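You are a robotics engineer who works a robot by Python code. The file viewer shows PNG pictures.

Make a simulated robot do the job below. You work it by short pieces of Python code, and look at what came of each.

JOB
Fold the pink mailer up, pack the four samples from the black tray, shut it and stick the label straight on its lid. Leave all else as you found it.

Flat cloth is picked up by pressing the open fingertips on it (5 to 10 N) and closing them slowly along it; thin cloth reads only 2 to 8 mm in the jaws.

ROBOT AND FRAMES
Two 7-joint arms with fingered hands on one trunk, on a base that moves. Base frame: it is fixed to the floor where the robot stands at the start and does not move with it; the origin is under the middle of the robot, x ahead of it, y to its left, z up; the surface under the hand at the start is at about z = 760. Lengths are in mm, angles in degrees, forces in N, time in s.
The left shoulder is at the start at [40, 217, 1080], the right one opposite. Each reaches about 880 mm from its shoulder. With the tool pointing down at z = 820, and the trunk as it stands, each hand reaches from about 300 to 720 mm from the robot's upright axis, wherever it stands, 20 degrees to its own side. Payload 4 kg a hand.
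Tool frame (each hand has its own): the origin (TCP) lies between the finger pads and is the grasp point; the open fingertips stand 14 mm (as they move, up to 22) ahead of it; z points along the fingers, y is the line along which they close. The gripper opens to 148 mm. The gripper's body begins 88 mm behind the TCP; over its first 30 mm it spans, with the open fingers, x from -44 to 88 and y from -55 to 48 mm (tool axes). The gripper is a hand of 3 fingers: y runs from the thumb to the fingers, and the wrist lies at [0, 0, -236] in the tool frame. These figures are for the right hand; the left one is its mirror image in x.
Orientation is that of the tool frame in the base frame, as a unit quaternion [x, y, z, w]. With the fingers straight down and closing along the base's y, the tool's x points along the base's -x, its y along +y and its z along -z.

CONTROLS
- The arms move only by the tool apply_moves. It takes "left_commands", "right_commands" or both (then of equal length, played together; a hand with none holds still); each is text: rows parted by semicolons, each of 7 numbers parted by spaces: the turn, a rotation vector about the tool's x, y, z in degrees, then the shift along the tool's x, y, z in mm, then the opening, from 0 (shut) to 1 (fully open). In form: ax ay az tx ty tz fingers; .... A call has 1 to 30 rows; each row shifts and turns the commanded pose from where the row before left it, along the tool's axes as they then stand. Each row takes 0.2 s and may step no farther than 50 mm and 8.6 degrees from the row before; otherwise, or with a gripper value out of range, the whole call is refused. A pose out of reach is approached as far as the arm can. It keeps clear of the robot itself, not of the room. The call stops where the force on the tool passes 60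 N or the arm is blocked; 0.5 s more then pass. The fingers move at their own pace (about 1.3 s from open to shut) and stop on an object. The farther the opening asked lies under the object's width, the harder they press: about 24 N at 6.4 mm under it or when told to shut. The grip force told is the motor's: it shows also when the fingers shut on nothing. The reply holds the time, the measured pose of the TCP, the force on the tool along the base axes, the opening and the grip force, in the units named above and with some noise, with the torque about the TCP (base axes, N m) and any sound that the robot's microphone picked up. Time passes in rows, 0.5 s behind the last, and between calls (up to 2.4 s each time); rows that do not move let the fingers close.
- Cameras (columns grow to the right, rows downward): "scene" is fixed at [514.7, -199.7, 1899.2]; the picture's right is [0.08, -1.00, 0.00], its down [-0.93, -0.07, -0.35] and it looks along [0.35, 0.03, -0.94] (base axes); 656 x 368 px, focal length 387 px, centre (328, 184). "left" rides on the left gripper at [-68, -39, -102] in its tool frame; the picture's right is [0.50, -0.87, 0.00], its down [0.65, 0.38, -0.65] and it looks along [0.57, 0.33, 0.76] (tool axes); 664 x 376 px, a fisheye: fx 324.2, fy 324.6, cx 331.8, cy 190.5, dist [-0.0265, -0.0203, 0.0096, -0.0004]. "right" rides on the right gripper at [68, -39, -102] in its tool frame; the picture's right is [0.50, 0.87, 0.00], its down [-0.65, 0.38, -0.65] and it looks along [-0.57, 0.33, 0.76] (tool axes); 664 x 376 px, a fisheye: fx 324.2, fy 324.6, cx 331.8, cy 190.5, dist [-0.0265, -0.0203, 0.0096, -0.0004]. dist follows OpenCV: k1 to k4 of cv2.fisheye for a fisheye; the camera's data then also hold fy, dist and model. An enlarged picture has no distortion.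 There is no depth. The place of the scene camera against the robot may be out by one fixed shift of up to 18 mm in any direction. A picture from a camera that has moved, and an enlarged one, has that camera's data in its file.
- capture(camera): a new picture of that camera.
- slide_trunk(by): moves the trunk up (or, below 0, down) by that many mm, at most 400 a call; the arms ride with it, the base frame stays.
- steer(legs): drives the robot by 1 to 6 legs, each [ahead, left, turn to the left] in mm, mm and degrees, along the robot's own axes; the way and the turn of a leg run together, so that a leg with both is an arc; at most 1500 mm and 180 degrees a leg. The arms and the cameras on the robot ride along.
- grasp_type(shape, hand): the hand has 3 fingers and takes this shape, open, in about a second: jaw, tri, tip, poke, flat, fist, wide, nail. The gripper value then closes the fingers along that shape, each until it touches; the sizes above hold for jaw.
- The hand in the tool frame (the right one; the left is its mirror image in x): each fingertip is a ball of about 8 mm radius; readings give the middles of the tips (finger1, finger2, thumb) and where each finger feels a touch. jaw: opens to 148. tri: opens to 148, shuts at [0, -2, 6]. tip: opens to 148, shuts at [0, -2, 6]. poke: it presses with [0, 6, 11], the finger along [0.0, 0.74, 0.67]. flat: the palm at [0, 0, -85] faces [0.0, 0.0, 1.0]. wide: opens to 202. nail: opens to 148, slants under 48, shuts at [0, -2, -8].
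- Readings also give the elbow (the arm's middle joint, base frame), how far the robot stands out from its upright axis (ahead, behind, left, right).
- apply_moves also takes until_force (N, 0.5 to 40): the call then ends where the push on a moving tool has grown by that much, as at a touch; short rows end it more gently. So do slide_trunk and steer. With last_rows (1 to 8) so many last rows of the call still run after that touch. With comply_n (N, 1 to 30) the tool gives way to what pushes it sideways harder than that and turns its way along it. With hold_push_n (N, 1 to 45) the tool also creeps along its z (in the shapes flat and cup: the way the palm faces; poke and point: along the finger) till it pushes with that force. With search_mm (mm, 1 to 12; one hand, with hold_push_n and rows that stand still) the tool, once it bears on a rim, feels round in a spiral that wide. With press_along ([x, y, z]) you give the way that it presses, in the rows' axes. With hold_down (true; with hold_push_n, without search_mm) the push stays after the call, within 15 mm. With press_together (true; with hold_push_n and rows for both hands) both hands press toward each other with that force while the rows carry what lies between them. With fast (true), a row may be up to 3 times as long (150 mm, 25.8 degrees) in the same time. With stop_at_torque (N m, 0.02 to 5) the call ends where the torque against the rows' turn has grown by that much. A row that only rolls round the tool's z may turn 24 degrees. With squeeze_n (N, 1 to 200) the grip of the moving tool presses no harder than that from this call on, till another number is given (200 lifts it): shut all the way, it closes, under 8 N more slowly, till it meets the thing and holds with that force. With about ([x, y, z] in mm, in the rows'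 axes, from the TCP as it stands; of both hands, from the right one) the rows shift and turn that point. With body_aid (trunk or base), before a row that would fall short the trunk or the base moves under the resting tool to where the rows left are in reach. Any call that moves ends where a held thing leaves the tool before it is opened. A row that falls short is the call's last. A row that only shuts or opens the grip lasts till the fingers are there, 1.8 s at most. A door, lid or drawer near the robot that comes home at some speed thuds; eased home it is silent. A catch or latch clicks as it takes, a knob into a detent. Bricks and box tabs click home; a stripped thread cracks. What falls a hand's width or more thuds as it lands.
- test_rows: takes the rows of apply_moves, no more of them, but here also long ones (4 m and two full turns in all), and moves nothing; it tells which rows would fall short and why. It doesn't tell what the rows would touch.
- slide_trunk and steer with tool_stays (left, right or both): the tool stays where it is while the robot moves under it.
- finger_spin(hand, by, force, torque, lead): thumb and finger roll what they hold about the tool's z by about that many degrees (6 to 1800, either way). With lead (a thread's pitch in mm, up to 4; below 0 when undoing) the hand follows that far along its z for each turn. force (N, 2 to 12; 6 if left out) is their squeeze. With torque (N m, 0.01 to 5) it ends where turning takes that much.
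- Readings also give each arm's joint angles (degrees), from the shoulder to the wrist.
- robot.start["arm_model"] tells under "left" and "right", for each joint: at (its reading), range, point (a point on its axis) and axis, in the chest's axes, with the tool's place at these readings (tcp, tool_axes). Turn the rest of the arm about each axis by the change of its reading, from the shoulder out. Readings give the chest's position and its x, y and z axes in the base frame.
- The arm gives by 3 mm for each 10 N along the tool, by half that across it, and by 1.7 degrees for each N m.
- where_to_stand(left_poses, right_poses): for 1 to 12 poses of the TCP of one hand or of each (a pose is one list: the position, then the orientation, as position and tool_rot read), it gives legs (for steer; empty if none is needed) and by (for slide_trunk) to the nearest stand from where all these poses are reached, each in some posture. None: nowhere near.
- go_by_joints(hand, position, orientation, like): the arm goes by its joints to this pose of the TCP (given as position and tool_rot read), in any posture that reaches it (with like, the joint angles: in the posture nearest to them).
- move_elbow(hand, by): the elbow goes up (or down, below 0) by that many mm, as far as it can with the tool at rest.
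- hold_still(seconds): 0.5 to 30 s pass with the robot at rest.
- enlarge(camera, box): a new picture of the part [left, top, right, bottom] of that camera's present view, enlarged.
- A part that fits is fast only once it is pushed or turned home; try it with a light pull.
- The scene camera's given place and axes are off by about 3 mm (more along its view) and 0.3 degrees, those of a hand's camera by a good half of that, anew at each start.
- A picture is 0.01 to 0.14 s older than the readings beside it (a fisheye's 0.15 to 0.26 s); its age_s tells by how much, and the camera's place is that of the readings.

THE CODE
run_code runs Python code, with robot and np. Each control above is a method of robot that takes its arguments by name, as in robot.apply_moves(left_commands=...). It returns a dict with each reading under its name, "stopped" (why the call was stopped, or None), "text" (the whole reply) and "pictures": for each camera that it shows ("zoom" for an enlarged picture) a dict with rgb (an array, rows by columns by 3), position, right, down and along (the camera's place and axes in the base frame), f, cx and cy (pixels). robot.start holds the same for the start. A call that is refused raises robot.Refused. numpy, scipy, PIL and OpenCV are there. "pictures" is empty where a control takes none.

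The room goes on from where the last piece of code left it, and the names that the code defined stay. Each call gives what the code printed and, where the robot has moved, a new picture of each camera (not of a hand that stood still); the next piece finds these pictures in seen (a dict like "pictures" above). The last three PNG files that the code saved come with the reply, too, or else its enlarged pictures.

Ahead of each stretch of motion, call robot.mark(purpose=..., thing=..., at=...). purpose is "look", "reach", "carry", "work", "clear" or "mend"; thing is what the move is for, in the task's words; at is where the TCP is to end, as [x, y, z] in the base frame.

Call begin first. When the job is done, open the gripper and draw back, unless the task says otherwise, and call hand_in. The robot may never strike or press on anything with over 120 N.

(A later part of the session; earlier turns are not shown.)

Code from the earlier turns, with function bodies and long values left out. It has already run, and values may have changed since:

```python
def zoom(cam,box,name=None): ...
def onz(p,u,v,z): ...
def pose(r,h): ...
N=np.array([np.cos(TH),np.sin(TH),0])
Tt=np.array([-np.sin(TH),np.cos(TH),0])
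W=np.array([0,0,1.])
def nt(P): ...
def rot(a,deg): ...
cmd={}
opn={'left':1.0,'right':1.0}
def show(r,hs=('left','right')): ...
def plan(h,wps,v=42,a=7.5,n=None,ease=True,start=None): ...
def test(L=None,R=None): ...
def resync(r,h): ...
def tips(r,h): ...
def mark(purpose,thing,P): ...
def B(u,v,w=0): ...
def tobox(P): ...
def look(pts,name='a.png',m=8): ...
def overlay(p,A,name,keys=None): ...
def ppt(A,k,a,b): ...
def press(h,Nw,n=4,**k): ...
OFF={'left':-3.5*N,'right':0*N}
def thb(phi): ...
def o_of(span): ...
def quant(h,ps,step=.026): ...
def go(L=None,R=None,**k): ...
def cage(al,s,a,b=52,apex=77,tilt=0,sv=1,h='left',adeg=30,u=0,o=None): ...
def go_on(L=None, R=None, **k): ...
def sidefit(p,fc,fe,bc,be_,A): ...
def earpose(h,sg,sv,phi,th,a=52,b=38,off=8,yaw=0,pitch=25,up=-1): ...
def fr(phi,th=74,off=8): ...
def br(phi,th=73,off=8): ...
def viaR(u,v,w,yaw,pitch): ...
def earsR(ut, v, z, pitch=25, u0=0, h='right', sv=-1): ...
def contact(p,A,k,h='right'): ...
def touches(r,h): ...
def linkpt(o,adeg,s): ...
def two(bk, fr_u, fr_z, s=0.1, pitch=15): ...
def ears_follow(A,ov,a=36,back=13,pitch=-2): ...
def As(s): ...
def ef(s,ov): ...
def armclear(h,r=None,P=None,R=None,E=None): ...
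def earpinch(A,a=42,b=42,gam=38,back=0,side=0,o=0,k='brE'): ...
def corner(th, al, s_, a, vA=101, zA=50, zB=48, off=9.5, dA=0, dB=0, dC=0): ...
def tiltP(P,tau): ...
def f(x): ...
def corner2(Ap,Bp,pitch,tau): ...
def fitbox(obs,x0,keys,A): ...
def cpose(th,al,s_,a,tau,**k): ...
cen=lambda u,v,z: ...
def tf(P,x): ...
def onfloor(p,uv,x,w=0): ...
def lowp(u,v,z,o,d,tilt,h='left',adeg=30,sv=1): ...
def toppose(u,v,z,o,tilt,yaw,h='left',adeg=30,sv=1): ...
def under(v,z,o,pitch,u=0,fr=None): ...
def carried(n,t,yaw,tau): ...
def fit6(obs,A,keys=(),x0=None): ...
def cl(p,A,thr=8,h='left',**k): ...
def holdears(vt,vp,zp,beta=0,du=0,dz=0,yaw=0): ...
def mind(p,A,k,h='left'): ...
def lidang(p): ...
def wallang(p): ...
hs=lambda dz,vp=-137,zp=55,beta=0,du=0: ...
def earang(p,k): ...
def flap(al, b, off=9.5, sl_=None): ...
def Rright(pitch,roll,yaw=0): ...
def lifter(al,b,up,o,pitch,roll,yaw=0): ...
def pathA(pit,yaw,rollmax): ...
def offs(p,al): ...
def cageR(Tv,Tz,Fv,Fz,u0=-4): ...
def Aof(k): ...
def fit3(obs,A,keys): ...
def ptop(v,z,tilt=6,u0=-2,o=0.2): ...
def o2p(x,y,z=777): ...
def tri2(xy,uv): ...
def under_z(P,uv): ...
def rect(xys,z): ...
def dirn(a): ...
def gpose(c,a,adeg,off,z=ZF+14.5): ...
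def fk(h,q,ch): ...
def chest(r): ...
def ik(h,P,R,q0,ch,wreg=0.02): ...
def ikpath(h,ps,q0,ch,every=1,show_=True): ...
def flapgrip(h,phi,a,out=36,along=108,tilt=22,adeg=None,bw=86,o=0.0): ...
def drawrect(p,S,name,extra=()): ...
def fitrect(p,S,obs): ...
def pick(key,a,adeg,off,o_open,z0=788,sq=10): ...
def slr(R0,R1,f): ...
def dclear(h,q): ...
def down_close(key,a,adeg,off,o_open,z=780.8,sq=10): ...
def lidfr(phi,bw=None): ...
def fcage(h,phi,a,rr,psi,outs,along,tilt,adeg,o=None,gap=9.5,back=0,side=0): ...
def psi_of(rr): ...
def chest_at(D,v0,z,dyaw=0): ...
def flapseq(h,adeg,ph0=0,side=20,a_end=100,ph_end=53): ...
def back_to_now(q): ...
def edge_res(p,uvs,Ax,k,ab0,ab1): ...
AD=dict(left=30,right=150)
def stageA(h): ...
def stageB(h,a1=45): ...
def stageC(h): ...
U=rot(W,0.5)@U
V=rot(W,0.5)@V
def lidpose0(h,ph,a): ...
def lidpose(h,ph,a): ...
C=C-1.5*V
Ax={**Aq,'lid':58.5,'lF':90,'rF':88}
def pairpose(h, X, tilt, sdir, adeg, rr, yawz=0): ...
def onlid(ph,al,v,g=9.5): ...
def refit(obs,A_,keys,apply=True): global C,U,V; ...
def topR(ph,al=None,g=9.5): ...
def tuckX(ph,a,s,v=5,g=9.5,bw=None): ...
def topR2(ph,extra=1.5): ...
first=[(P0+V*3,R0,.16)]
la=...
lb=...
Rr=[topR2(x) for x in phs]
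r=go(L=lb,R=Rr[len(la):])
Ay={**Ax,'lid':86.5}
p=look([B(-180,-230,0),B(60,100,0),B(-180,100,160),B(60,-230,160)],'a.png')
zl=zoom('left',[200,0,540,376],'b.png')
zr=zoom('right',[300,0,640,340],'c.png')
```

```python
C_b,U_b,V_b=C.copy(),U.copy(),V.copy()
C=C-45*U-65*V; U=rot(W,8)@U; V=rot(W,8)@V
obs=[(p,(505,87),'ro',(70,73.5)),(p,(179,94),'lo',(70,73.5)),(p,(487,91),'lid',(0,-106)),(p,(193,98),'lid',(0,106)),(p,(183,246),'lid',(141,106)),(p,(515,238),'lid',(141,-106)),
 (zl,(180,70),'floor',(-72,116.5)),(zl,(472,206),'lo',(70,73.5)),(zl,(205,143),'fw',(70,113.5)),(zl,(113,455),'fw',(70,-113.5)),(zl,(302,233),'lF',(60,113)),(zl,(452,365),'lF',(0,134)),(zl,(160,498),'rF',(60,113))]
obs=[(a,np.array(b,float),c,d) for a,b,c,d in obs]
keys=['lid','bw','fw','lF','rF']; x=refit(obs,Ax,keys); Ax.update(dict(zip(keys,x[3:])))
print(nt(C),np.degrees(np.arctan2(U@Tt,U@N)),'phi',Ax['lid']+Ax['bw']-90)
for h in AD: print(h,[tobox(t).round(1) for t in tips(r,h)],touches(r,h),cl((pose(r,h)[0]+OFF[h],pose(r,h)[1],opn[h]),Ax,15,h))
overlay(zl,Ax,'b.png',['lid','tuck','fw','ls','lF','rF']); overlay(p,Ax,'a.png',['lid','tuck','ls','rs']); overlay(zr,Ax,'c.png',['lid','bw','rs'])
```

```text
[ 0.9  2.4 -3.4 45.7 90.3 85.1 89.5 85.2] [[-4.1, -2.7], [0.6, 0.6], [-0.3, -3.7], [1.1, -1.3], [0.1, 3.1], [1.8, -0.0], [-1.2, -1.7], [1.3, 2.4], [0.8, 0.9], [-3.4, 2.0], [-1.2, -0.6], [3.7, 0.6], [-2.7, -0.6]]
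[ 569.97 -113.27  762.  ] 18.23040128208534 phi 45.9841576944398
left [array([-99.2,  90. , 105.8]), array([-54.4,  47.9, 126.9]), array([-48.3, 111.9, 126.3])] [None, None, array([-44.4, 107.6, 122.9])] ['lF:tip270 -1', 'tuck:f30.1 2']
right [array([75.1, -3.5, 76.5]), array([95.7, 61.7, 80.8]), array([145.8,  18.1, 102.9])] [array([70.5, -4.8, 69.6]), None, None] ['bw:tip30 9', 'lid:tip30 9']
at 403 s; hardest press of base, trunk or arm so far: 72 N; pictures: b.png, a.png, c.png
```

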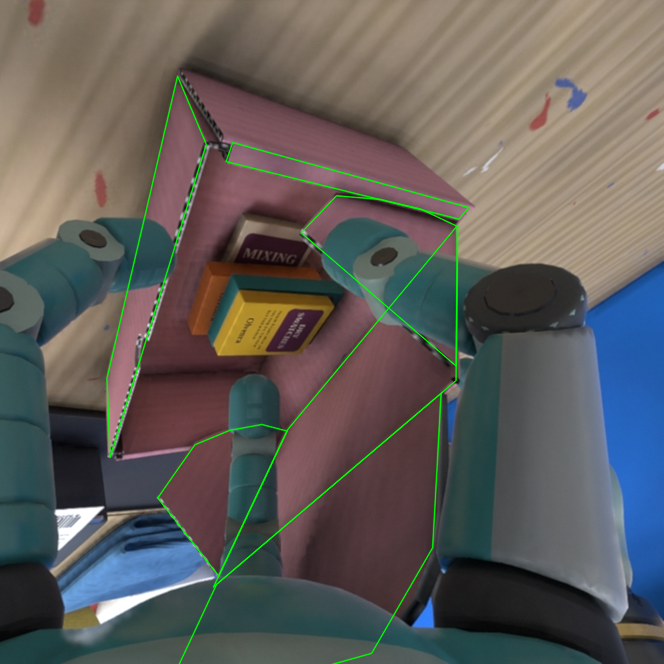

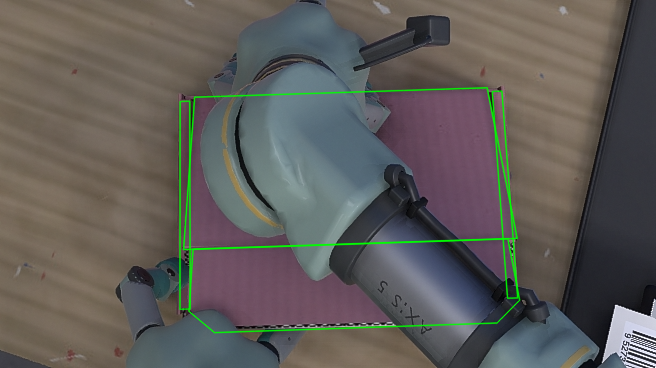

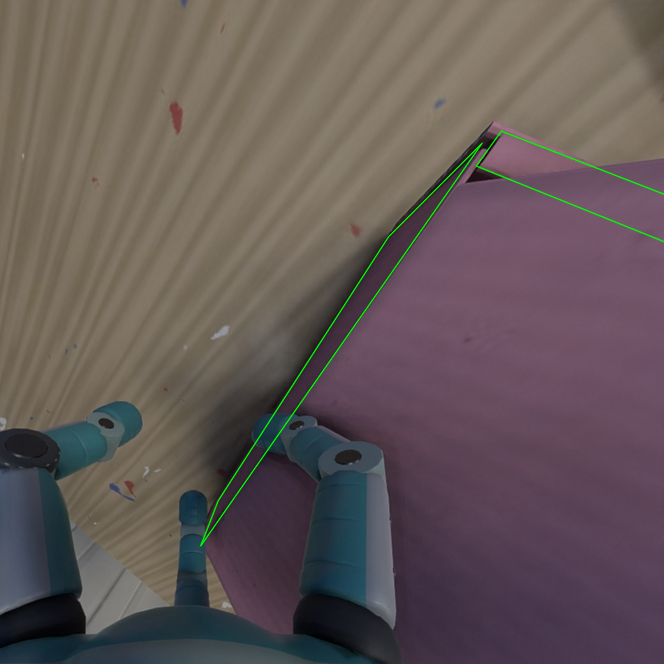

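```python
BW=89.0; ph=Ax['lid']+Ax['bw']-90
def topR(ph,al,g=9.5,v=0,tilt=12): return pairpose('right',onlid(ph,al,v,g),tilt,1,270,40)
resync(r,'right'); P0,R0=cmd['right']; o=opn['right']
qh=topR(ph,108,g=20)
w=[(P0+W*16+U*10,R0,o),(topR(ph,55,g=26,v=12)[0],slr(R0,qh[1],.6),o),qh]
ps=plan('right',w,v=24); oth=('left',)+pose(r,'left')+(opn['left'],)
for q in ps: print(tobox(q[0]).round(),cl(q,Ax,14,'right',other=oth))
test(R=ps+[topR(ph,108),topR(70,105),topR(90,102)])
```

```text
[116.  24. 105.] []
[112.  23. 118.] []
[ 90.  17. 128.] []
[ 69.  12. 138.] []
[ 51.   7. 150.] ['lid:tip30 14']
[ 35.   2. 163.] ['lid:tip30 12']
[ 28.   0. 169.] ['lid:tip30 12']
test 10 every row is in reach
right fingertips at the last pose, as now bent (base frame): [[499.0, -267.0, 838.0], [502.0, -199.0, 840.0], [564.0, -228.0, 852.0]]
at 403 s; hardest press of base, trunk or arm so far: 72 N; pictures: scene
```

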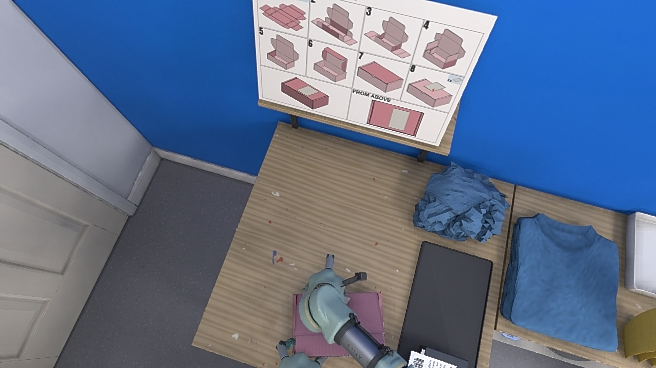

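```python
qh=topR(ph,108,g=15)
w=[(P0+W*16+U*10,R0,o),(topR(ph,55,g=26,v=12)[0],slr(R0,qh[1],.6),o),(topR(ph,98,g=21)[0],qh[1],o),(qh[0],qh[1],o)]
ps=plan('right',w,v=24)
mark('mend','pink mailer, lid',qh[0])
r=go(R=ps); show(r,['left'])
zl=zoom('left',[200,0,540,376]); overlay(zl,Ax,'b.png',['lid','tuck','fw','ls','lF','rF'])
print([tobox(t).round(1) for t in tips(r,'right')])
```

```text
t 404.6 stopped: None
  right P [ 558.1 -228.4  926.4] nt [ 593.39 -107.37  926.4 ] F(n,t,w) [ 0.14 -0.17  0.9 ] tq [ 0.01  0.01 -0.01] w 63.8 g 0.1 q [ 127.   15. -119.   83.  -86.   85.   24.]
     err [-0.01 -1.74 -0.45] [ 0.02 -0.03 -0.19]
  >> left_touch: [-, -, [5.6, -33.4, 10.6]]
  >> right joints allow a turn about the tool's z of: [150.0, -190.0]
  >> hardest press of base, trunk or arm so far: 72 N
  >> stops so far: 2, the hardest at 61 N
t 404.6 stopped: None
  left P [ 454.4 -152.4  885.3] nt [476.16 -54.59 885.3 ] F(n,t,w) [-0.95  1.13  0.7 ] tq [0.02 0.   0.05] w 54.0 g 0.0 q [ 126.   13. -108.  113. -108.   84.  132.]
     err [-0.31 -0.36 -0.04] [ 0.2  -0.02  0.18]
  >> left_touch: [-, -, [5.6, -33.4, 10.6]]
  >> right joints allow a turn about the tool's z of: [150.0, -190.0]
  >> hardest press of base, trunk or arm so far: 72 N
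  >> stops so far: 2, the hardest at 61 N
[array([  5.2, -36.5, 156.9]), array([  5. ,  32.6, 155.2]), array([ 64. ,  -1.8, 167.8])]
at 405 s; hardest press of base, trunk or arm so far: 72 N; pictures: scene, right, b.png
```

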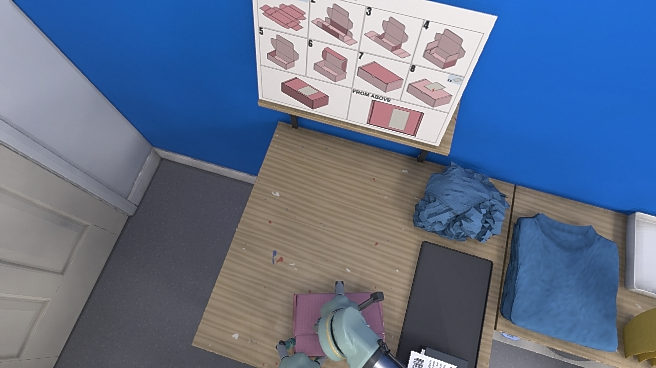

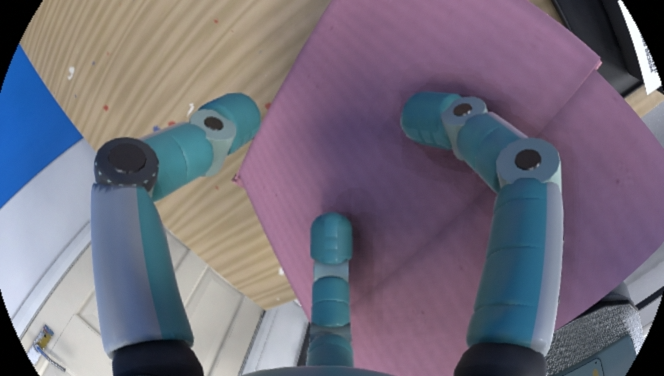

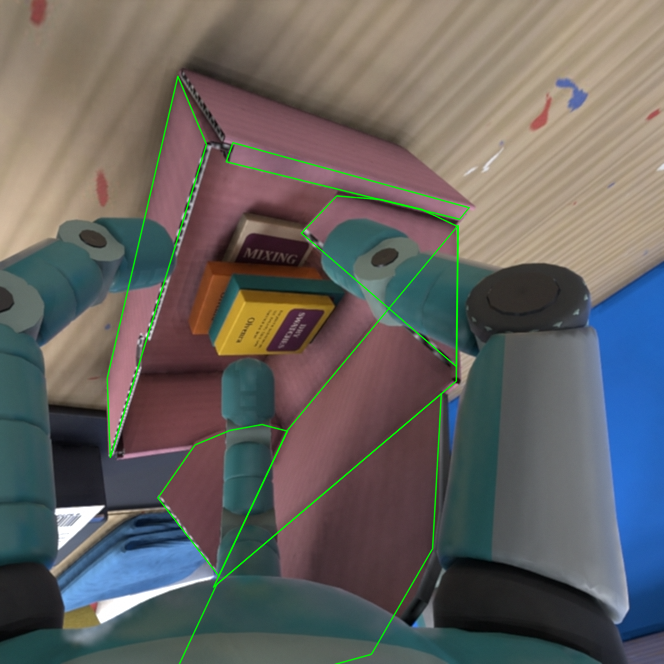

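```python
P0,R0=cmd['left']; ol=opn['left']
la=plan('left',[(P0-U*25+V*5,R0,ol),(P0-U*100+V*4+W*4,R0,ol)],v=30)
print([cl(q,Ax,8,'left') for q in la],[cl(la[-1],{**Ax,'lid':x},14,'left') for x in (55,65,75,85)])
test(L=la)
mark('mend','pink mailer, lid',la[-1][0])
r=go(L=la)
if not r['stopped']:
    phs=[48,52,57,62,67,72]; Rr=[topR(x,108-(x-46)*.14,g=8.5)[:2]+(o,) for x in phs]
    mark('work','pink mailer, lid',Rr[-1][0])
    r=go(R=Rr)
    print([tobox(t).round(1) for t in tips(r,'right')],touches(r,'right'))
    zl=zoom('left',[200,0,600,376]); overlay(zl,{**Ax,'lid':73,'bw':89},'b.png',['lid','tuck','fw','ls','lF','rF'])
```

```text
[['tuck:palm 7'], [], [], [], []] [[], [], [], []]
test 5 every row is in reach
left fingertips at the last pose, as now bent (base frame): [[325.0, -158.0, 871.0], [371.0, -191.0, 890.0], [374.0, -130.0, 890.0]]
t 406.2 stopped: None
  left P [ 355.6 -158.5  888.6] nt [380.78 -81.1  888.6 ] F(n,t,w) [ 0.28 -0.35  0.7 ] tq [-0.01 -0.   -0.03] w 54.4 g 0.1 q [ 130.    9. -101.  128. -106.   87.  150.]
     err [ 0.73  0.42 -0.74] [ 0.17 -0.13  0.18]
  >> left joints allow a turn about the tool's z of: [320.0, -60.0]
  >> hardest press of base, trunk or arm so far: 72 N
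  >> stops so far: 2, the hardest at 61 N
t 408.0 stopped: None
  right P [ 527.2 -233.   881.1] nt [ 564.12 -118.3   881.1 ] F(n,t,w) [1.62 0.55 1.6 ] tq [0.02 0.01 0.  ] w 62.6 g 0.1 q [ 126.   19. -120.   95.  -90.   79.   36.]
     err [-1.71 -3.15 -0.25] [-0.07  0.04 -0.2 ]
  >> right_touch: [[32.2, 23.5, 16.3], [-31.0, 24.2, 14.4], -]
  >> right joints allow a turn about the tool's z of: [140.0, -200.0]
  >> hardest press of base, trunk or arm so far: 72 N
  >> stops so far: 2, the hardest at 61 N
[array([-24.8, -37.6, 110.7]), array([-24.2,  31. , 110. ]), array([ 32.8,  -3. , 122.4])] [array([-26.9, -35.1,  99.3]), array([-27.7,  28.1, 101. ]), None]
at 408 s; hardest press of base, trunk or arm so far: 72 N; pictures: scene, right, left, b.png
```

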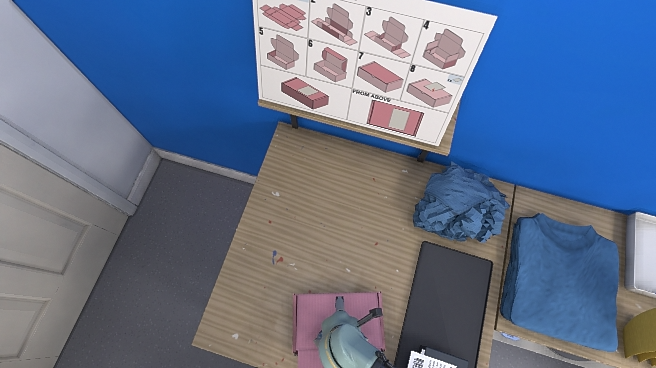

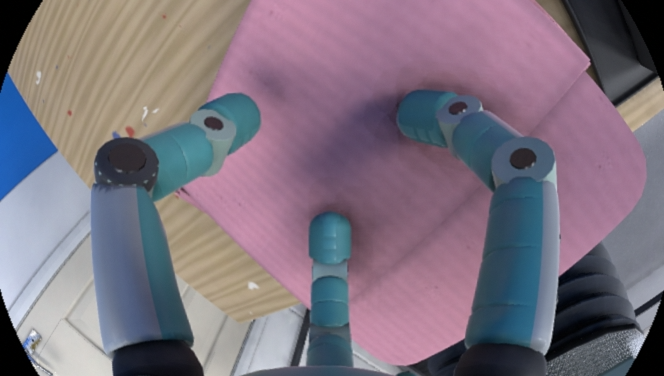

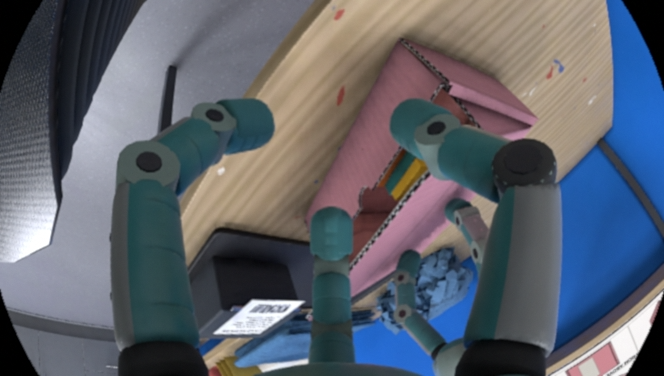

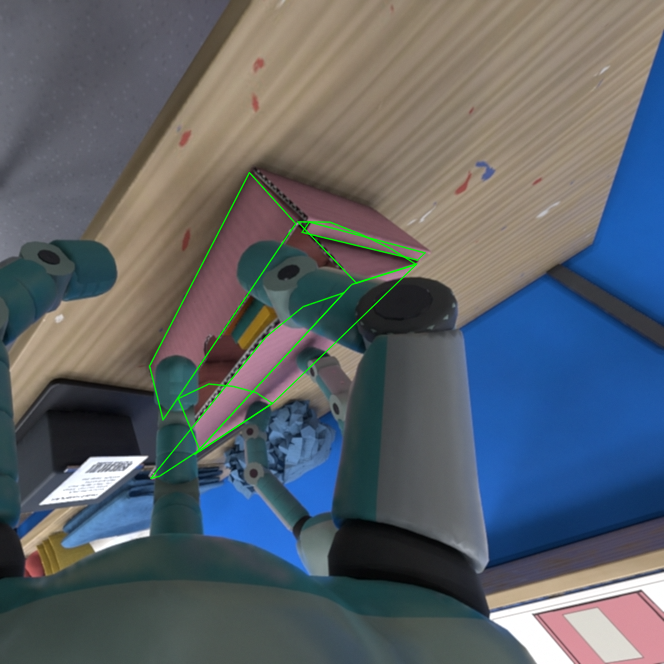

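```python
Rr=plan('right',[topR(80,103,g=8.5)[:2]+(o,),topR(86,102,g=8.5)[:2]+(o,),topR(90,102,g=3)[:2]+(o,)],v=4,ease=False)
mark('work','pink mailer, lid',topR(90,102)[0])
r=go(R=Rr,until_force=5)
print([tobox(t).round(1) for t in tips(r,'right')],touches(r,'right'))
zl=zoom('left',[280,20,560,300],'a.png'); overlay(zl,{**Ax,'lid':90,'bw':89},'b.png',['lid','tuck','fw','ls'])
p=look([B(-150,-130,0),B(90,130,0),B(-150,130,80),B(90,-130,80)]); overlay(p,{**Ax,'lid':90,'bw':89},'c.png',['lid','tuck','ls','rs'])
```

```text
t 410.5 stopped: stopped in row 10 (right hand): the force on the tool changed by as much as was asked; the commanded pose now lies on the row's line, as far along as the tool got
  right P [ 523.  -232.7  854.3] nt [ 559.95 -118.88  854.3 ] F(n,t,w) [-0.52  0.5   1.7 ] tq [-0.01  0.03 -0.05] w 64.2 g 0.0 q [ 123.   19. -120.   98.  -92.   76.   40.]
     err [-0.56 -2.27 10.28] [-0.14  0.13 -0.3 ]
  >> right_touch: [[32.1, 22.8, 15.3], [-33.5, 22.8, 14.9], -]
  >> right joints allow a turn about the tool's z of: [130.0, -210.0]
  >> hardest press of base, trunk or arm so far: 72 N
  >> stops so far: 2, the hardest at 61 N
  >> stopped in row 10 (right hand): the force on the tool changed by as much as was asked; the commanded pose now lies on the row's line, as far along as the tool got
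[array([-28.7, -36.8,  83.6]), array([-28.5,  33.1,  84.2]), array([28.6, -2.3, 95.5])] [array([-30.6, -34.2,  73.7]), array([-30.3,  31.4,  74. ]), None]
at 410 s; hardest press of base, trunk or arm so far: 72 N; pictures: scene, right, b.png, a.png, c.png
```

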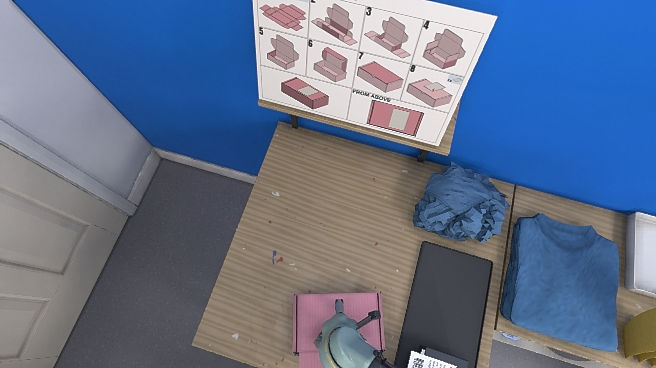

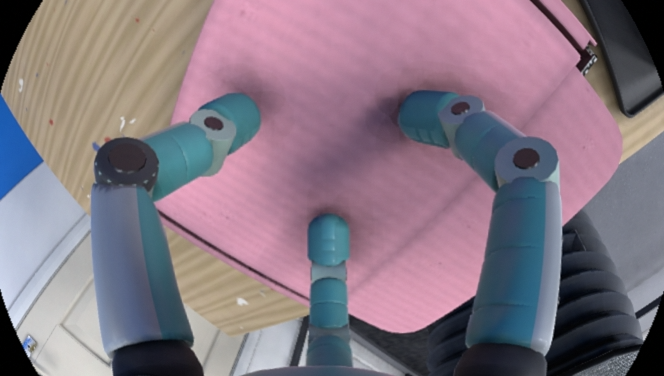

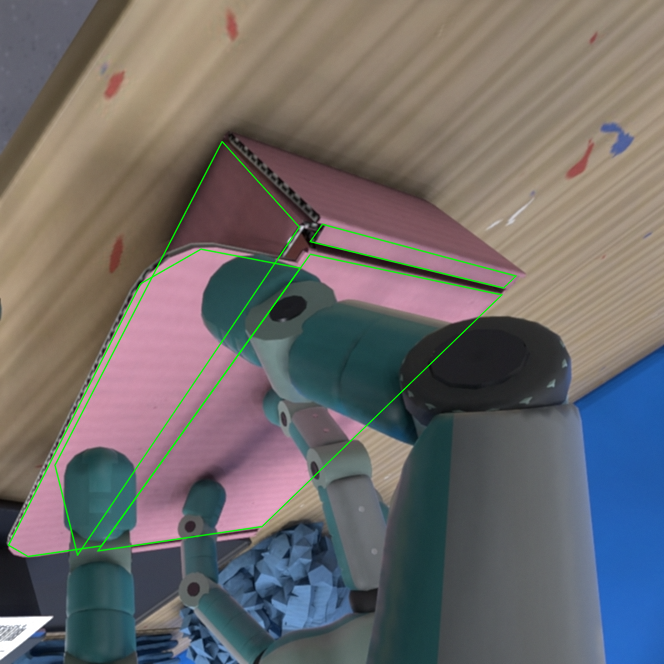

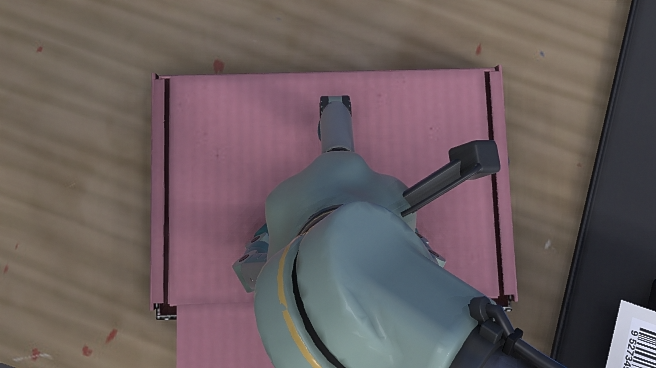

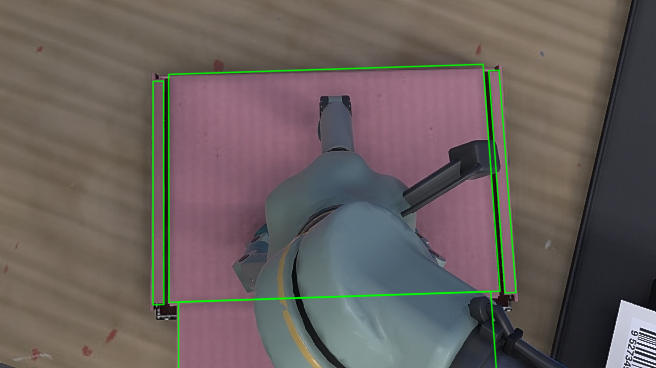

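```python
U=rot(W,-0.4)@U; V=rot(W,-0.4)@V; BW=90.4; Ax.update(bw=BW,lid=89.3,fw=85,tuck=0,lF=88,rF=88)
def tk(u,z,tilt=22,v=8): return pairpose('left',B(u,v,70+z),tilt,-1,150,36)
fold=[(-115.5,12.5),(-115,6),(-114,0),(-110.6,-6.4),(-104.4,-11.7),(-96,-10.6),(-89.2,0)]
rise=[(-85,9),(-81.6,17),(-77.5,27),(-74.2,36)]
tuck=[(-68.9,34),(-70,28),(-71.9,21.4),(-75,13.5)]
resync(r,'right'); PR0,RR0=cmd['right']; P0,R0=cmd['left']; ol=opn['left']
qh=tk(-115.5,22)
la=plan('left',[(qh[0]-U*25+W*24+V*25,slr(R0,qh[1],.8),ol),(qh[0],qh[1],ol)],v=30)
qr=topR(90,22,g=18)
rb=plan('right',[(PR0+W*7+U*6,RR0,o),(qr[0],qr[1],o)],v=26)
L=la+[la[-1]]*len(rb); Rr=[(PR0,RR0,o)]*len(la)+rb
print([(i,cl(a_,Ax,10,'left',other=('right',)+b_)) for i,(a_,b_) in enumerate(zip(L,Rr))])
test(L,Rr)
test(L=la+[tk(*x) for x in fold+rise+tuck])
for x,(ph_,a_) in zip([fold[4],fold[6],rise[-1],tuck[0],tuck[-1]],[(86.2,49),(77.7,80),(62,99),(62,108),(70.5,103.5)]):
    print(x,cl(tk(*x),{**Ax,'lid':ph_,'tuck':a_,'fw':88},9,'left',other=('right',)+topR(ph_,22)))
```

```text
[(0, []), (1, []), (2, []), (3, []), (4, []), (5, []), (6, []), (7, []), (8, []), (9, [])]
test 10 every row is in reach
left fingertips at the last pose, as now bent (base frame): [[368.0, -237.0, 833.0], [419.0, -263.0, 852.0], [413.0, -202.0, 853.0]]
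right fingertips at the last pose, as now bent (base frame): [[590.0, -258.0, 848.0], [583.0, -188.0, 848.0], [643.0, -217.0, 860.0]]
test 20 every row is in reach
left fingertips at the last pose, as now bent (base frame): [[409.0, -233.0, 825.0], [459.0, -259.0, 844.0], [454.0, -198.0, 844.0]]
(-104.4, -11.7) ['tuck:tip30 2']
(-89.2, 0) ['fw:tip30 6', 'tuck:tip30 1']
(-74.2, 36) ['tuck:tip30 1']
(-68.9, 34) ['lid:f30.2 9', 'tuck:tip30 1']
(-75, 13.5) ['fw:tip30 5', 'lid:f30.2 7', 'tuck:tip30 1']
at 410 s; hardest press of base, trunk or arm so far: 72 N; pictures: scene
```

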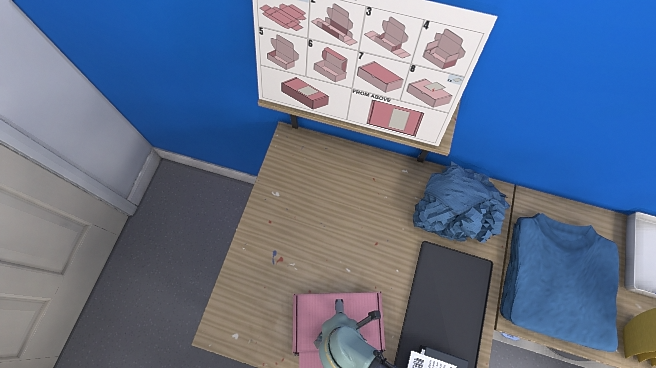

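```python
mark('reach','pink mailer, tuck flap',qh[0])
r=go(L=L,R=Rr)
q=topR(90,22,g=13.5)
mark('work','pink mailer, lid',q[0])
r=go(R=[(q[0],q[1],o)],quiet=True)
r=press('right',5,n=5)
show(r,['left'])
print([tobox(t).round(1) for t in tips(r,'right')],[tobox(t).round(1) for t in tips(r,'left')])
zl=zoom('left',[150,0,560,330],'a.png'); overlay(zl,Ax,'b.png',['lid','tuck','ls'])
```

```text
t 413.8 stopped: None
  left P [ 395.8 -232.6  850.9] nt [ 435.51 -145.23  850.9 ] F(n,t,w) [-1.17 -0.25  0.9 ] tq [-0.03  0.    0.04] w 53.0 g 0.0 q [ 124.   -4. -106.  110. -109.   87.  153.]
     err [-1.16  1.87 -0.92] [ 0.05 -0.04 -0.16]
  right P [ 604.6 -220.4  857.8] nt [637.21 -89.88 857.8 ] F(n,t,w) [-0.47 -0.2   0.  ] tq [ 0.04  0.01 -0.02] w 64.3 g 0.0 q [ 117.   12. -120.   74.  -89.   80.   23.]
     err [ 3.16  2.   -1.23] [ 0.11 -0.27  0.21]
  >> left_touch: [-, [27.1, 20.5, 15.4], -]
  >> left joints allow a turn about the tool's z of: [320.0, -20.0]
  >> right joints allow a turn about the tool's z of: [150.0, -190.0]
  >> hardest press of base, trunk or arm so far: 72 N
  >> stops so far: 2, the hardest at 61 N
t 415.7 stopped: None
  right P [ 602.7 -220.9  852.8] nt [635.46 -90.76 852.8 ] F(n,t,w) [-1.38 -1.21  6.4 ] tq [-0.11  0.16  0.  ] w 63.5 g 0.0 q [ 117.   12. -120.   74.  -89.   80.   24.]
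     err [ 1.26  1.5  -1.73] [-0.06 -0.12  0.2 ]
  >> left_mean force: [-0.01, -0.06, 0.14]
  >> right_mean force: [-1.15, -0.27, 4.19]
  >> right_still pressing with: 5
  >> right_touch: [[32.4, 23.4, 13.9], [-31.9, 23.8, 15.4], -]
  >> right joints allow a turn about the tool's z of: [150.0, -190.0]
  >> hardest press of base, trunk or arm so far: 72 N
  >> stops so far: 2, the hardest at 61 N
t 415.7 stopped: None
  left P [ 395.5 -232.6  850.7] nt [ 435.22 -145.29  850.7 ] F(n,t,w) [-0.04  0.2   1.4 ] tq [0.01 0.   0.02] w 53.8 g 0.0 q [ 124.   -4. -106.  110. -109.   87.  153.]
     err [-1.46  1.87 -1.12] [ 0.16 -0.07 -0.14]
  >> left_mean force: [-0.01, -0.06, 0.14]
  >> right_mean force: [-1.15, -0.27, 4.19]
  >> right_still pressing with: 5
  >> right_touch: [[32.4, 23.4, 13.9], [-31.9, 23.8, 15.4], -]
  >> right joints allow a turn about the tool's z of: [150.0, -190.0]
  >> hardest press of base, trunk or arm so far: 72 N
  >> stops so far: 2, the hardest at 61 N
[array([ 50.5, -34. ,  82.2]), array([50.4, 35.5, 81.1]), array([109.1,   1.6,  94.2])] [array([-167. ,   11.4,   71.1]), array([-119.9,  -18.9,   91. ]), array([-119.9,   40.6,   91.5])]
at 416 s; hardest press of base, trunk or arm so far: 72 N; pictures: scene, right, left, a.png, b.png
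```

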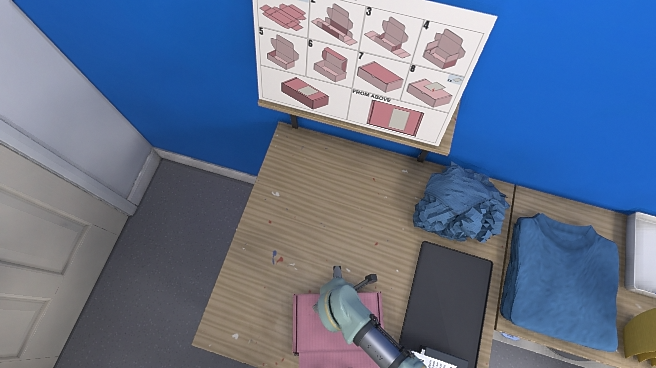

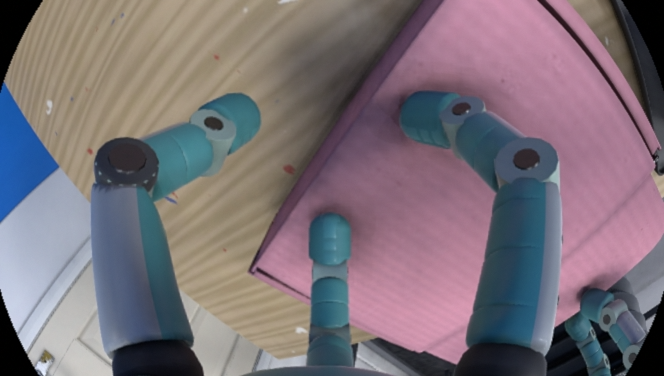

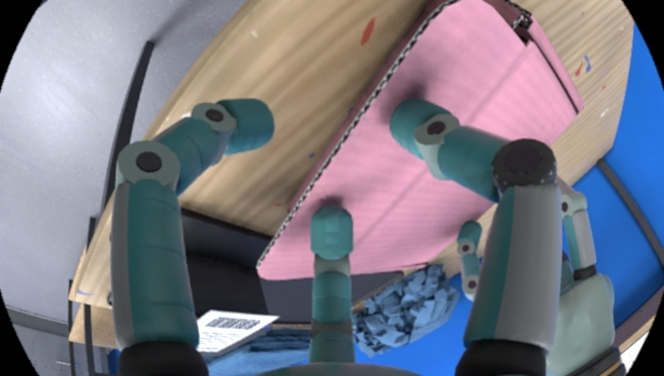

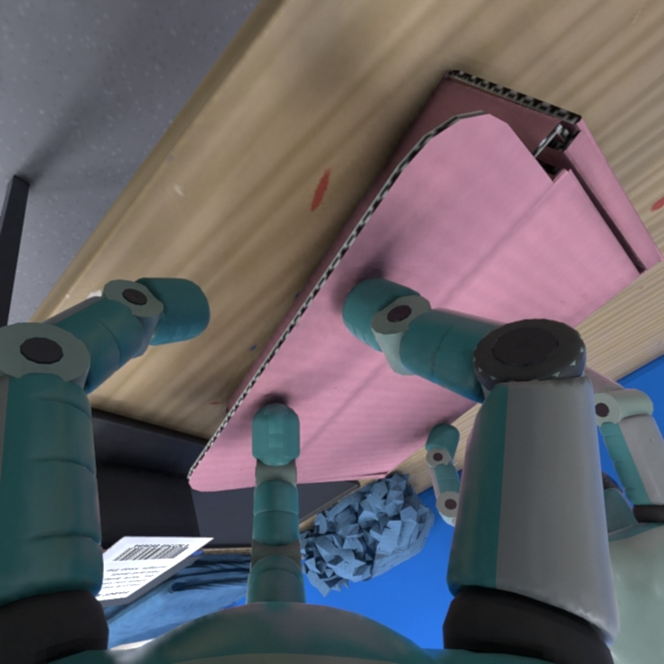

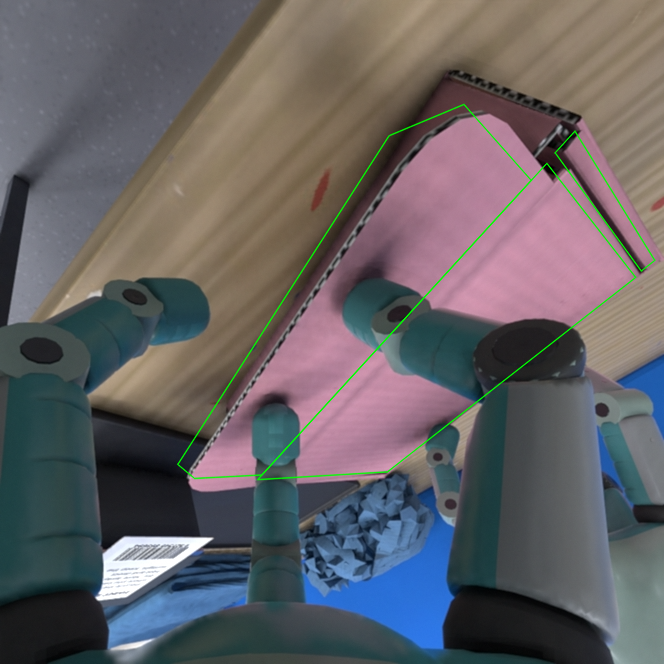

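```python
obs=[(zl,(447,72),'floor',(-72,116.5)),(zl,(661,260),'lo',(70,73.5)),(zl,(581,119),'lo',(70,-73.5)),(zl,(569,168),'lid',(141,106)),(zl,(641,272),'lid',(0,106)),(zl,(553,183),'tuck',(0,100)),(zl,(386,474),'lid',(0,-106))]
obs=[(a,np.array(b,float),c,d) for a,b,c,d in obs]
x=refit(obs,Ax,['lid'],apply=False)
for z_ in (840,843,846): print(z_,[tobox(onz(zl,*uv,z_)).round(1) for uv in [(310,300),(240,400),(380,195)]])
```

```text
[ 0.   1.9  2.2 86.7] [[2.5, -2.0], [-0.2, 0.1], [-2.6, 0.2], [0.4, -1.4], [-1.0, 2.6], [-0.3, 1.1], [3.9, -3.9]]
840 [array([-129.6,   34.1,   79. ]), array([-129.8,  -20.2,   79. ]), array([-130.6,   71.7,   79. ])]
843 [array([-132.2,   35.6,   82. ]), array([-132.4,  -16.9,   82. ]), array([-133.2,   72. ,   82. ])]
846 [array([-134.8,   37.1,   85. ]), array([-135. ,  -13.7,   85. ]), array([-135.8,   72.2,   85. ])]
at 416 s; hardest press of base, trunk or arm so far: 72 N; pictures: none, as the robot has not moved
```

```python
def tk(u,z,tilt=30,v=8): 
    q=pairpose('left',B(u+6.2,v,70+z+1.5),tilt,-1,150,36); return q[0],q[1],ol
tl=[22,23,24,26,28,30,30]
L=[tk(-115.5,17,22)]+[tk(*x,t_) for x,t_ in zip(fold,tl)]
test(L=L+[tk(*x) for x in rise+tuck])
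mark('work','pink mailer, tuck flap',L[-1][0])
r=go(L=L,until_force=18); show(r,['right'])
print([tobox(t).round(1) for t in tips(r,'right')],[tobox(t).round(1) for t in tips(r,'left')])
zl=zoom('left',[150,0,560,330],'a.png')
zr=zoom('right',[400,100,664,376],'b.png')
```

```text
test 16 every row is in reach
left fingertips at the last pose, as now bent (base frame): [[418.0, -232.0, 819.0], [465.0, -257.0, 846.0], [460.0, -197.0, 846.0]]
t 418.8 stopped: None
  left P [ 429.4 -230.5  831.9] nt [ 467.94 -136.19  831.9 ] F(n,t,w) [-3.81 -1.32  3.6 ] tq [-0.05 -0.07 -0.15] w 54.2 g 0.1 q [ 123.   -6. -111.  111. -118.   86.  159.]
     err [-0.24  0.63  3.2 ] [ 0.1   0.02 -0.19]
  >> left_touch: [-, [26.9, 22.9, 16.0], [-5.1, -39.4, 15.4]]
  >> right_still pressing with: 5
  >> right_touch: [[30.7, 23.9, 15.2], [-32.2, 23.9, 14.8], -]
  >> left joints allow a turn about the tool's z of: [270.0, -50.0]
  >> hardest press of base, trunk or arm so far: 72 N
  >> stops so far: 2, the hardest at 61 N
t 418.8 stopped: None
  right P [ 603.6 -220.7  852.2] nt [636.3  -90.38 852.2 ] F(n,t,w) [1.66 0.86 4.2 ] tq [-0.02  0.06 -0.03] w 63.4 g 0.1 q [ 117.   12. -120.   74.  -89.   80.   24.]
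     err [0.45 0.04 1.33] [ 0.27 -0.23 -0.14]
  >> left_touch: [-, [26.9, 22.9, 16.0], [-5.1, -39.4, 15.4]]
  >> right_still pressing with: 5
  >> right_touch: [[30.7, 23.9, 15.2], [-32.2, 23.9, 14.8], -]
  >> left joints allow a turn about the tool's z of: [270.0, -50.0]
  >> hardest press of base, trunk or arm so far: 72 N
  >> stops so far: 2, the hardest at 61 N
[array([ 51.3, -31.4,  81.3]), array([51.5, 35.7, 80.6]), array([110. ,   1.6,  93.8])] [array([-130.2,   10. ,   48.5]), array([-87.3, -21.4,  73.6]), array([-85.4,  41.3,  74.7])]
at 419 s; hardest press of base, trunk or arm so far: 72 N; pictures: scene, left, a.png, b.png
```

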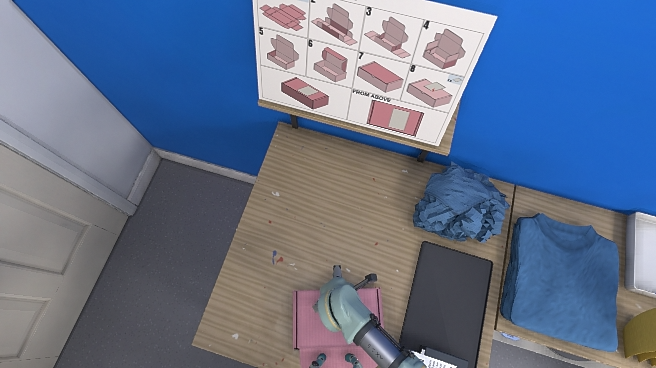

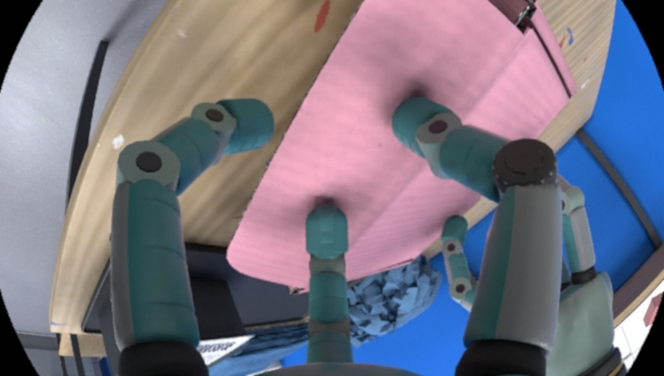

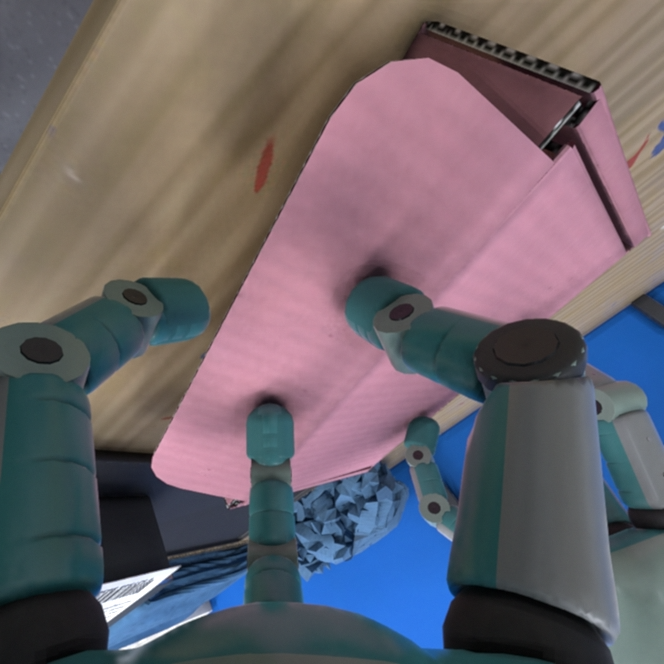

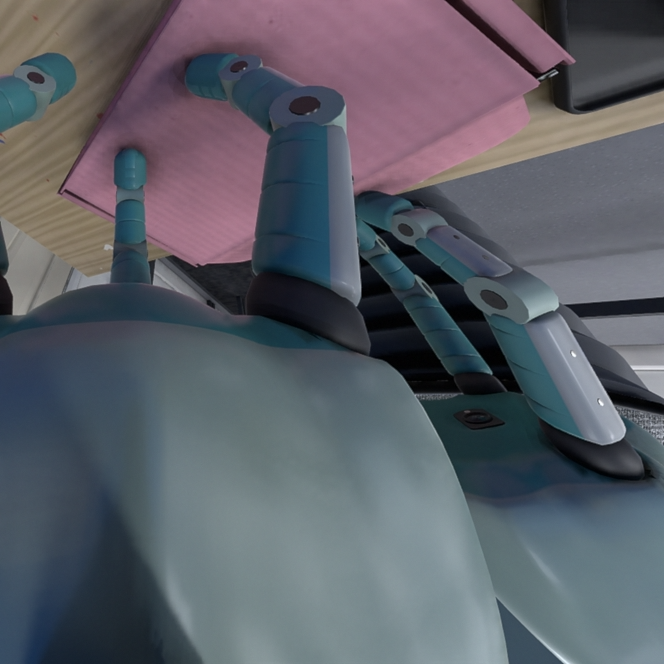

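```python
obs=[(zl,(424,22),'floor',(-72,116.5)),(zl,(648,233),'lo',(70,73.5)),(zl,(600,82),'lo',(70,-73.5)),(zl,(572,146),'lid',(141,106)),(zl,(627,250),'lid',(0,106)),(zl,(553,160),'tuck',(0,100)),(zl,(425,59),'tuck',(48,100)),(zl,(355,83),'tuck',(64,84)),(zl,(153,455),'tuck',(64,-84)),(zl,(582,100),'fw',(70,113.5))]
obs=[(a,np.array(b,float),c,d) for a,b,c,d in obs]
keys=['lid','tuck','fw','bw']; x=refit(obs,Ax,keys); Ax.update(dict(zip(keys,x[3:])))
print([tobox(t).round(1) for t in tips(r,'left')],touches(r,'left'),[tobox(t).round(1) for t in tips(r,'right')])
print('crease',tobox(ppt(Ax,'lid',141,0)).round(1),'tip',tobox(ppt(Ax,'tuck',64,0)).round(1),'fw top',tobox(ppt(Ax,'fw',70,0)).round(1),'hinge',tobox(ppt(Ax,'lid',0,0)).round(1))
overlay(zl,Ax,'a.png',['lid','tuck','ls','fw'])
```

```text
[ 0.8  9.7  1.1 90.7 27.7 89.8 88. ] [[0.9, -2.9], [0.2, 0.5], [-5.0, 2.0], [0.1, -3.1], [0.3, 1.4], [-0.5, 4.3], [10.3, -1.8], [-11.1, 7.5], [0.1, -0.9], [2.6, -0.7]]
[array([-139.8,   10.9,   48.5]), array([-97.3, -21.1,  73.6]), array([-94.5,  41.6,  74.7])] [None, array([-96. , -23.7,  62.9]), array([-92.2,  46.2,  65.3])] [array([ 41.2, -33.1,  81.3]), array([42.3, 34. , 80.6]), array([100.3,  -0.9,  93.8])]
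crease [-66.5  -0.   73. ] tip [-123.9   -0.    44.6] fw top [-72.3   0.   70. ] hinge [74.4 -0.  70. ]
at 419 s; hardest press of base, trunk or arm so far: 72 N; pictures: a.png
```

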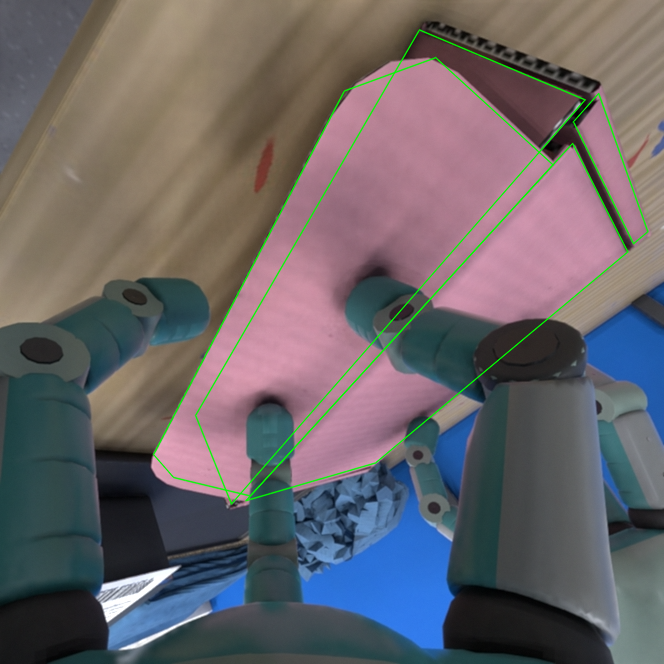

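```python
BW=88.5
def tk(u,z,tilt=30,v=8): 
    q=pairpose('left',B(u+3.0,v,70+z),tilt,-1,150,36); return q[0],q[1],ol
print((tk(-96,1)[0]-cmd['left'][0]).round(1))
L=[tk(-100,1),tk(-105,-3),tk(-109,-8),tk(-111.5,-12)]
mark('mend','pink mailer, tuck flap',L[-1][0])
r=go(L=L)
print([tobox(t).round(1) for t in tips(r,'right')],[tobox(t).round(1) for t in tips(r,'left')])
zl=zoom('left',[150,0,560,330]); overlay(zl,{**Ax,'tuck':33},'a.png',['lid','tuck','ls','fw'])
zr=zoom('right',[220,0,664,376]); overlay(zr,Ax,'b.png',['lid','rs','bw'])
```

```text
[-0.3 -0.5 -0.5]
t 420.2 stopped: None
  left P [ 413.9 -235.1  818.4] nt [ 453.74 -143.91  818.4 ] F(n,t,w) [-1.11 -1.05  7.5 ] tq [ 0.02 -0.18  0.01] w 52.5 g 0.1 q [ 122.   -8. -112.  113. -120.   86.  164.]
     err [-0.   -1.68  3.2 ] [-0.32 -0.56 -0.31]
  >> left_touch: [-, [28.2, 20.3, 15.7], [5.0, -36.8, 14.9]]
  >> right_still pressing with: 5
  >> right_touch: [[31.8, 23.3, 15.3], [-31.4, 24.8, 15.2], -]
  >> left joints allow a turn about the tool's z of: [180.0, -40.0]
  >> hardest press of base, trunk or arm so far: 72 N
  >> stops so far: 2, the hardest at 61 N
[array([ 43.7, -34.1,  81.7]), array([42.7, 34.5, 80.9]), array([101.6,  -1.3,  94.3])] [array([-155.5,    7.6,   34.7]), array([-111.2,  -23.2,   61.4]), array([-112. ,   36.3,   60.9])]
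at 420 s; hardest press of base, trunk or arm so far: 72 N; pictures: scene, left, a.png, b.png
```

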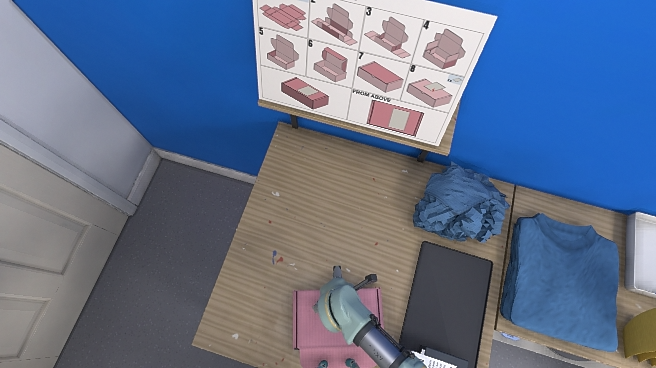

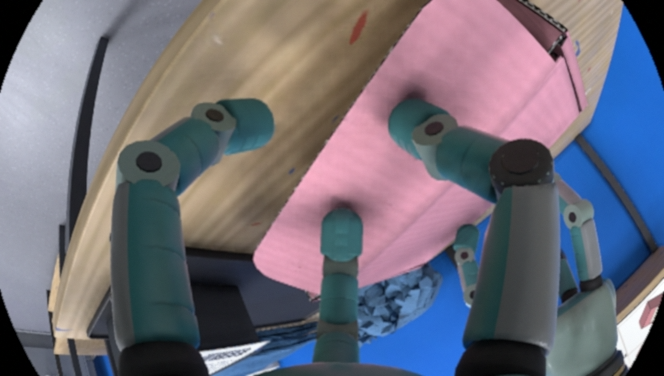

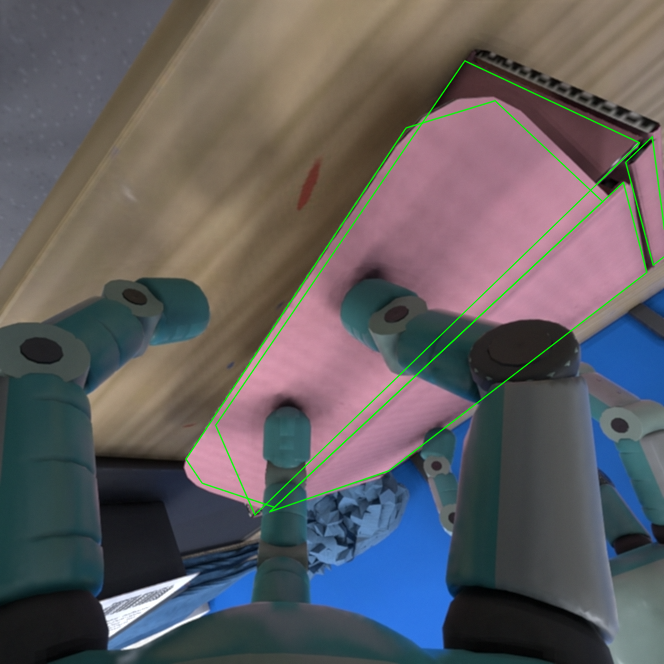

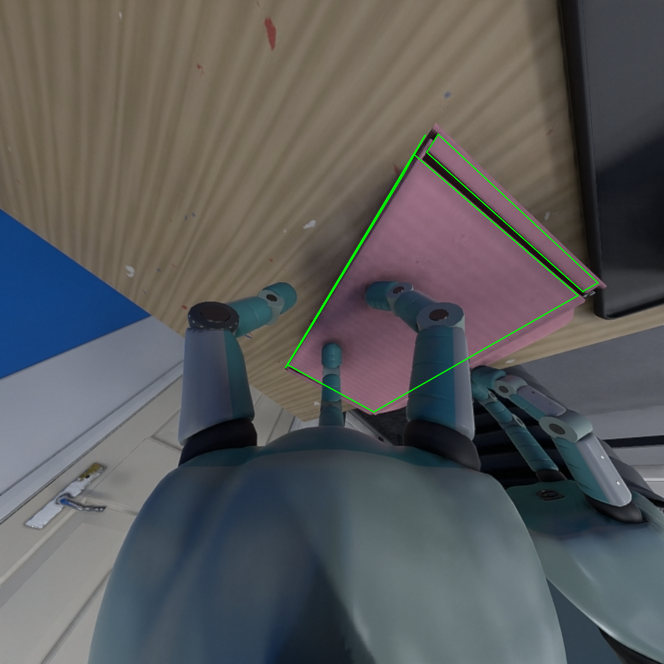

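```python
resync(r,'right'); PR0,RR0=cmd['right']
def stopR(u,z): 
    q=pairpose('right',B(u,2,z),8,1,270,40); return q[0],q[1],o
for u_ in (86,88,90,92): print(u_,cl(stopR(u_,57),{**Ax,'bw':88},9,'right'),cl(stopR(u_,57),{**Ax,'bw':88,'lid':62},9,'right'))
rb=plan('right',[(PR0+W*12+U*6,RR0,o),stopR(88,92),stopR(96,72),stopR(95,57)],v=20)
print([cl(q,Ax,5,'right') for q in rb]); test(R=rb+[stopR(84,57)])
```

```text
86 ['bw:f150.3 -4', 'lid:f150.3 -4'] ['bw:f150.3 -4', 'lid:f150.3 -4']
88 ['bw:f150.3 -2', 'lid:f150.3 -2'] ['bw:f150.3 -2', 'lid:f150.3 -2']
90 ['bw:f150.3 -1', 'lid:f150.3 -1'] ['bw:f150.3 -1', 'lid:f150.3 -1']
92 ['bw:f150.3 1', 'lid:f150.3 1'] ['bw:f150.3 1', 'lid:f150.3 1']
[[], [], [], [], [], ['bw:f30.2 4', 'lid:f30.2 4']]
test 7 every row is in reach
right fingertips at the last pose, as now bent (base frame): [[631.0, -249.0, 817.0], [621.0, -181.0, 817.0], [684.0, -209.0, 825.0]]
at 420 s; hardest press of base, trunk or arm so far: 72 N; pictures: scene
```

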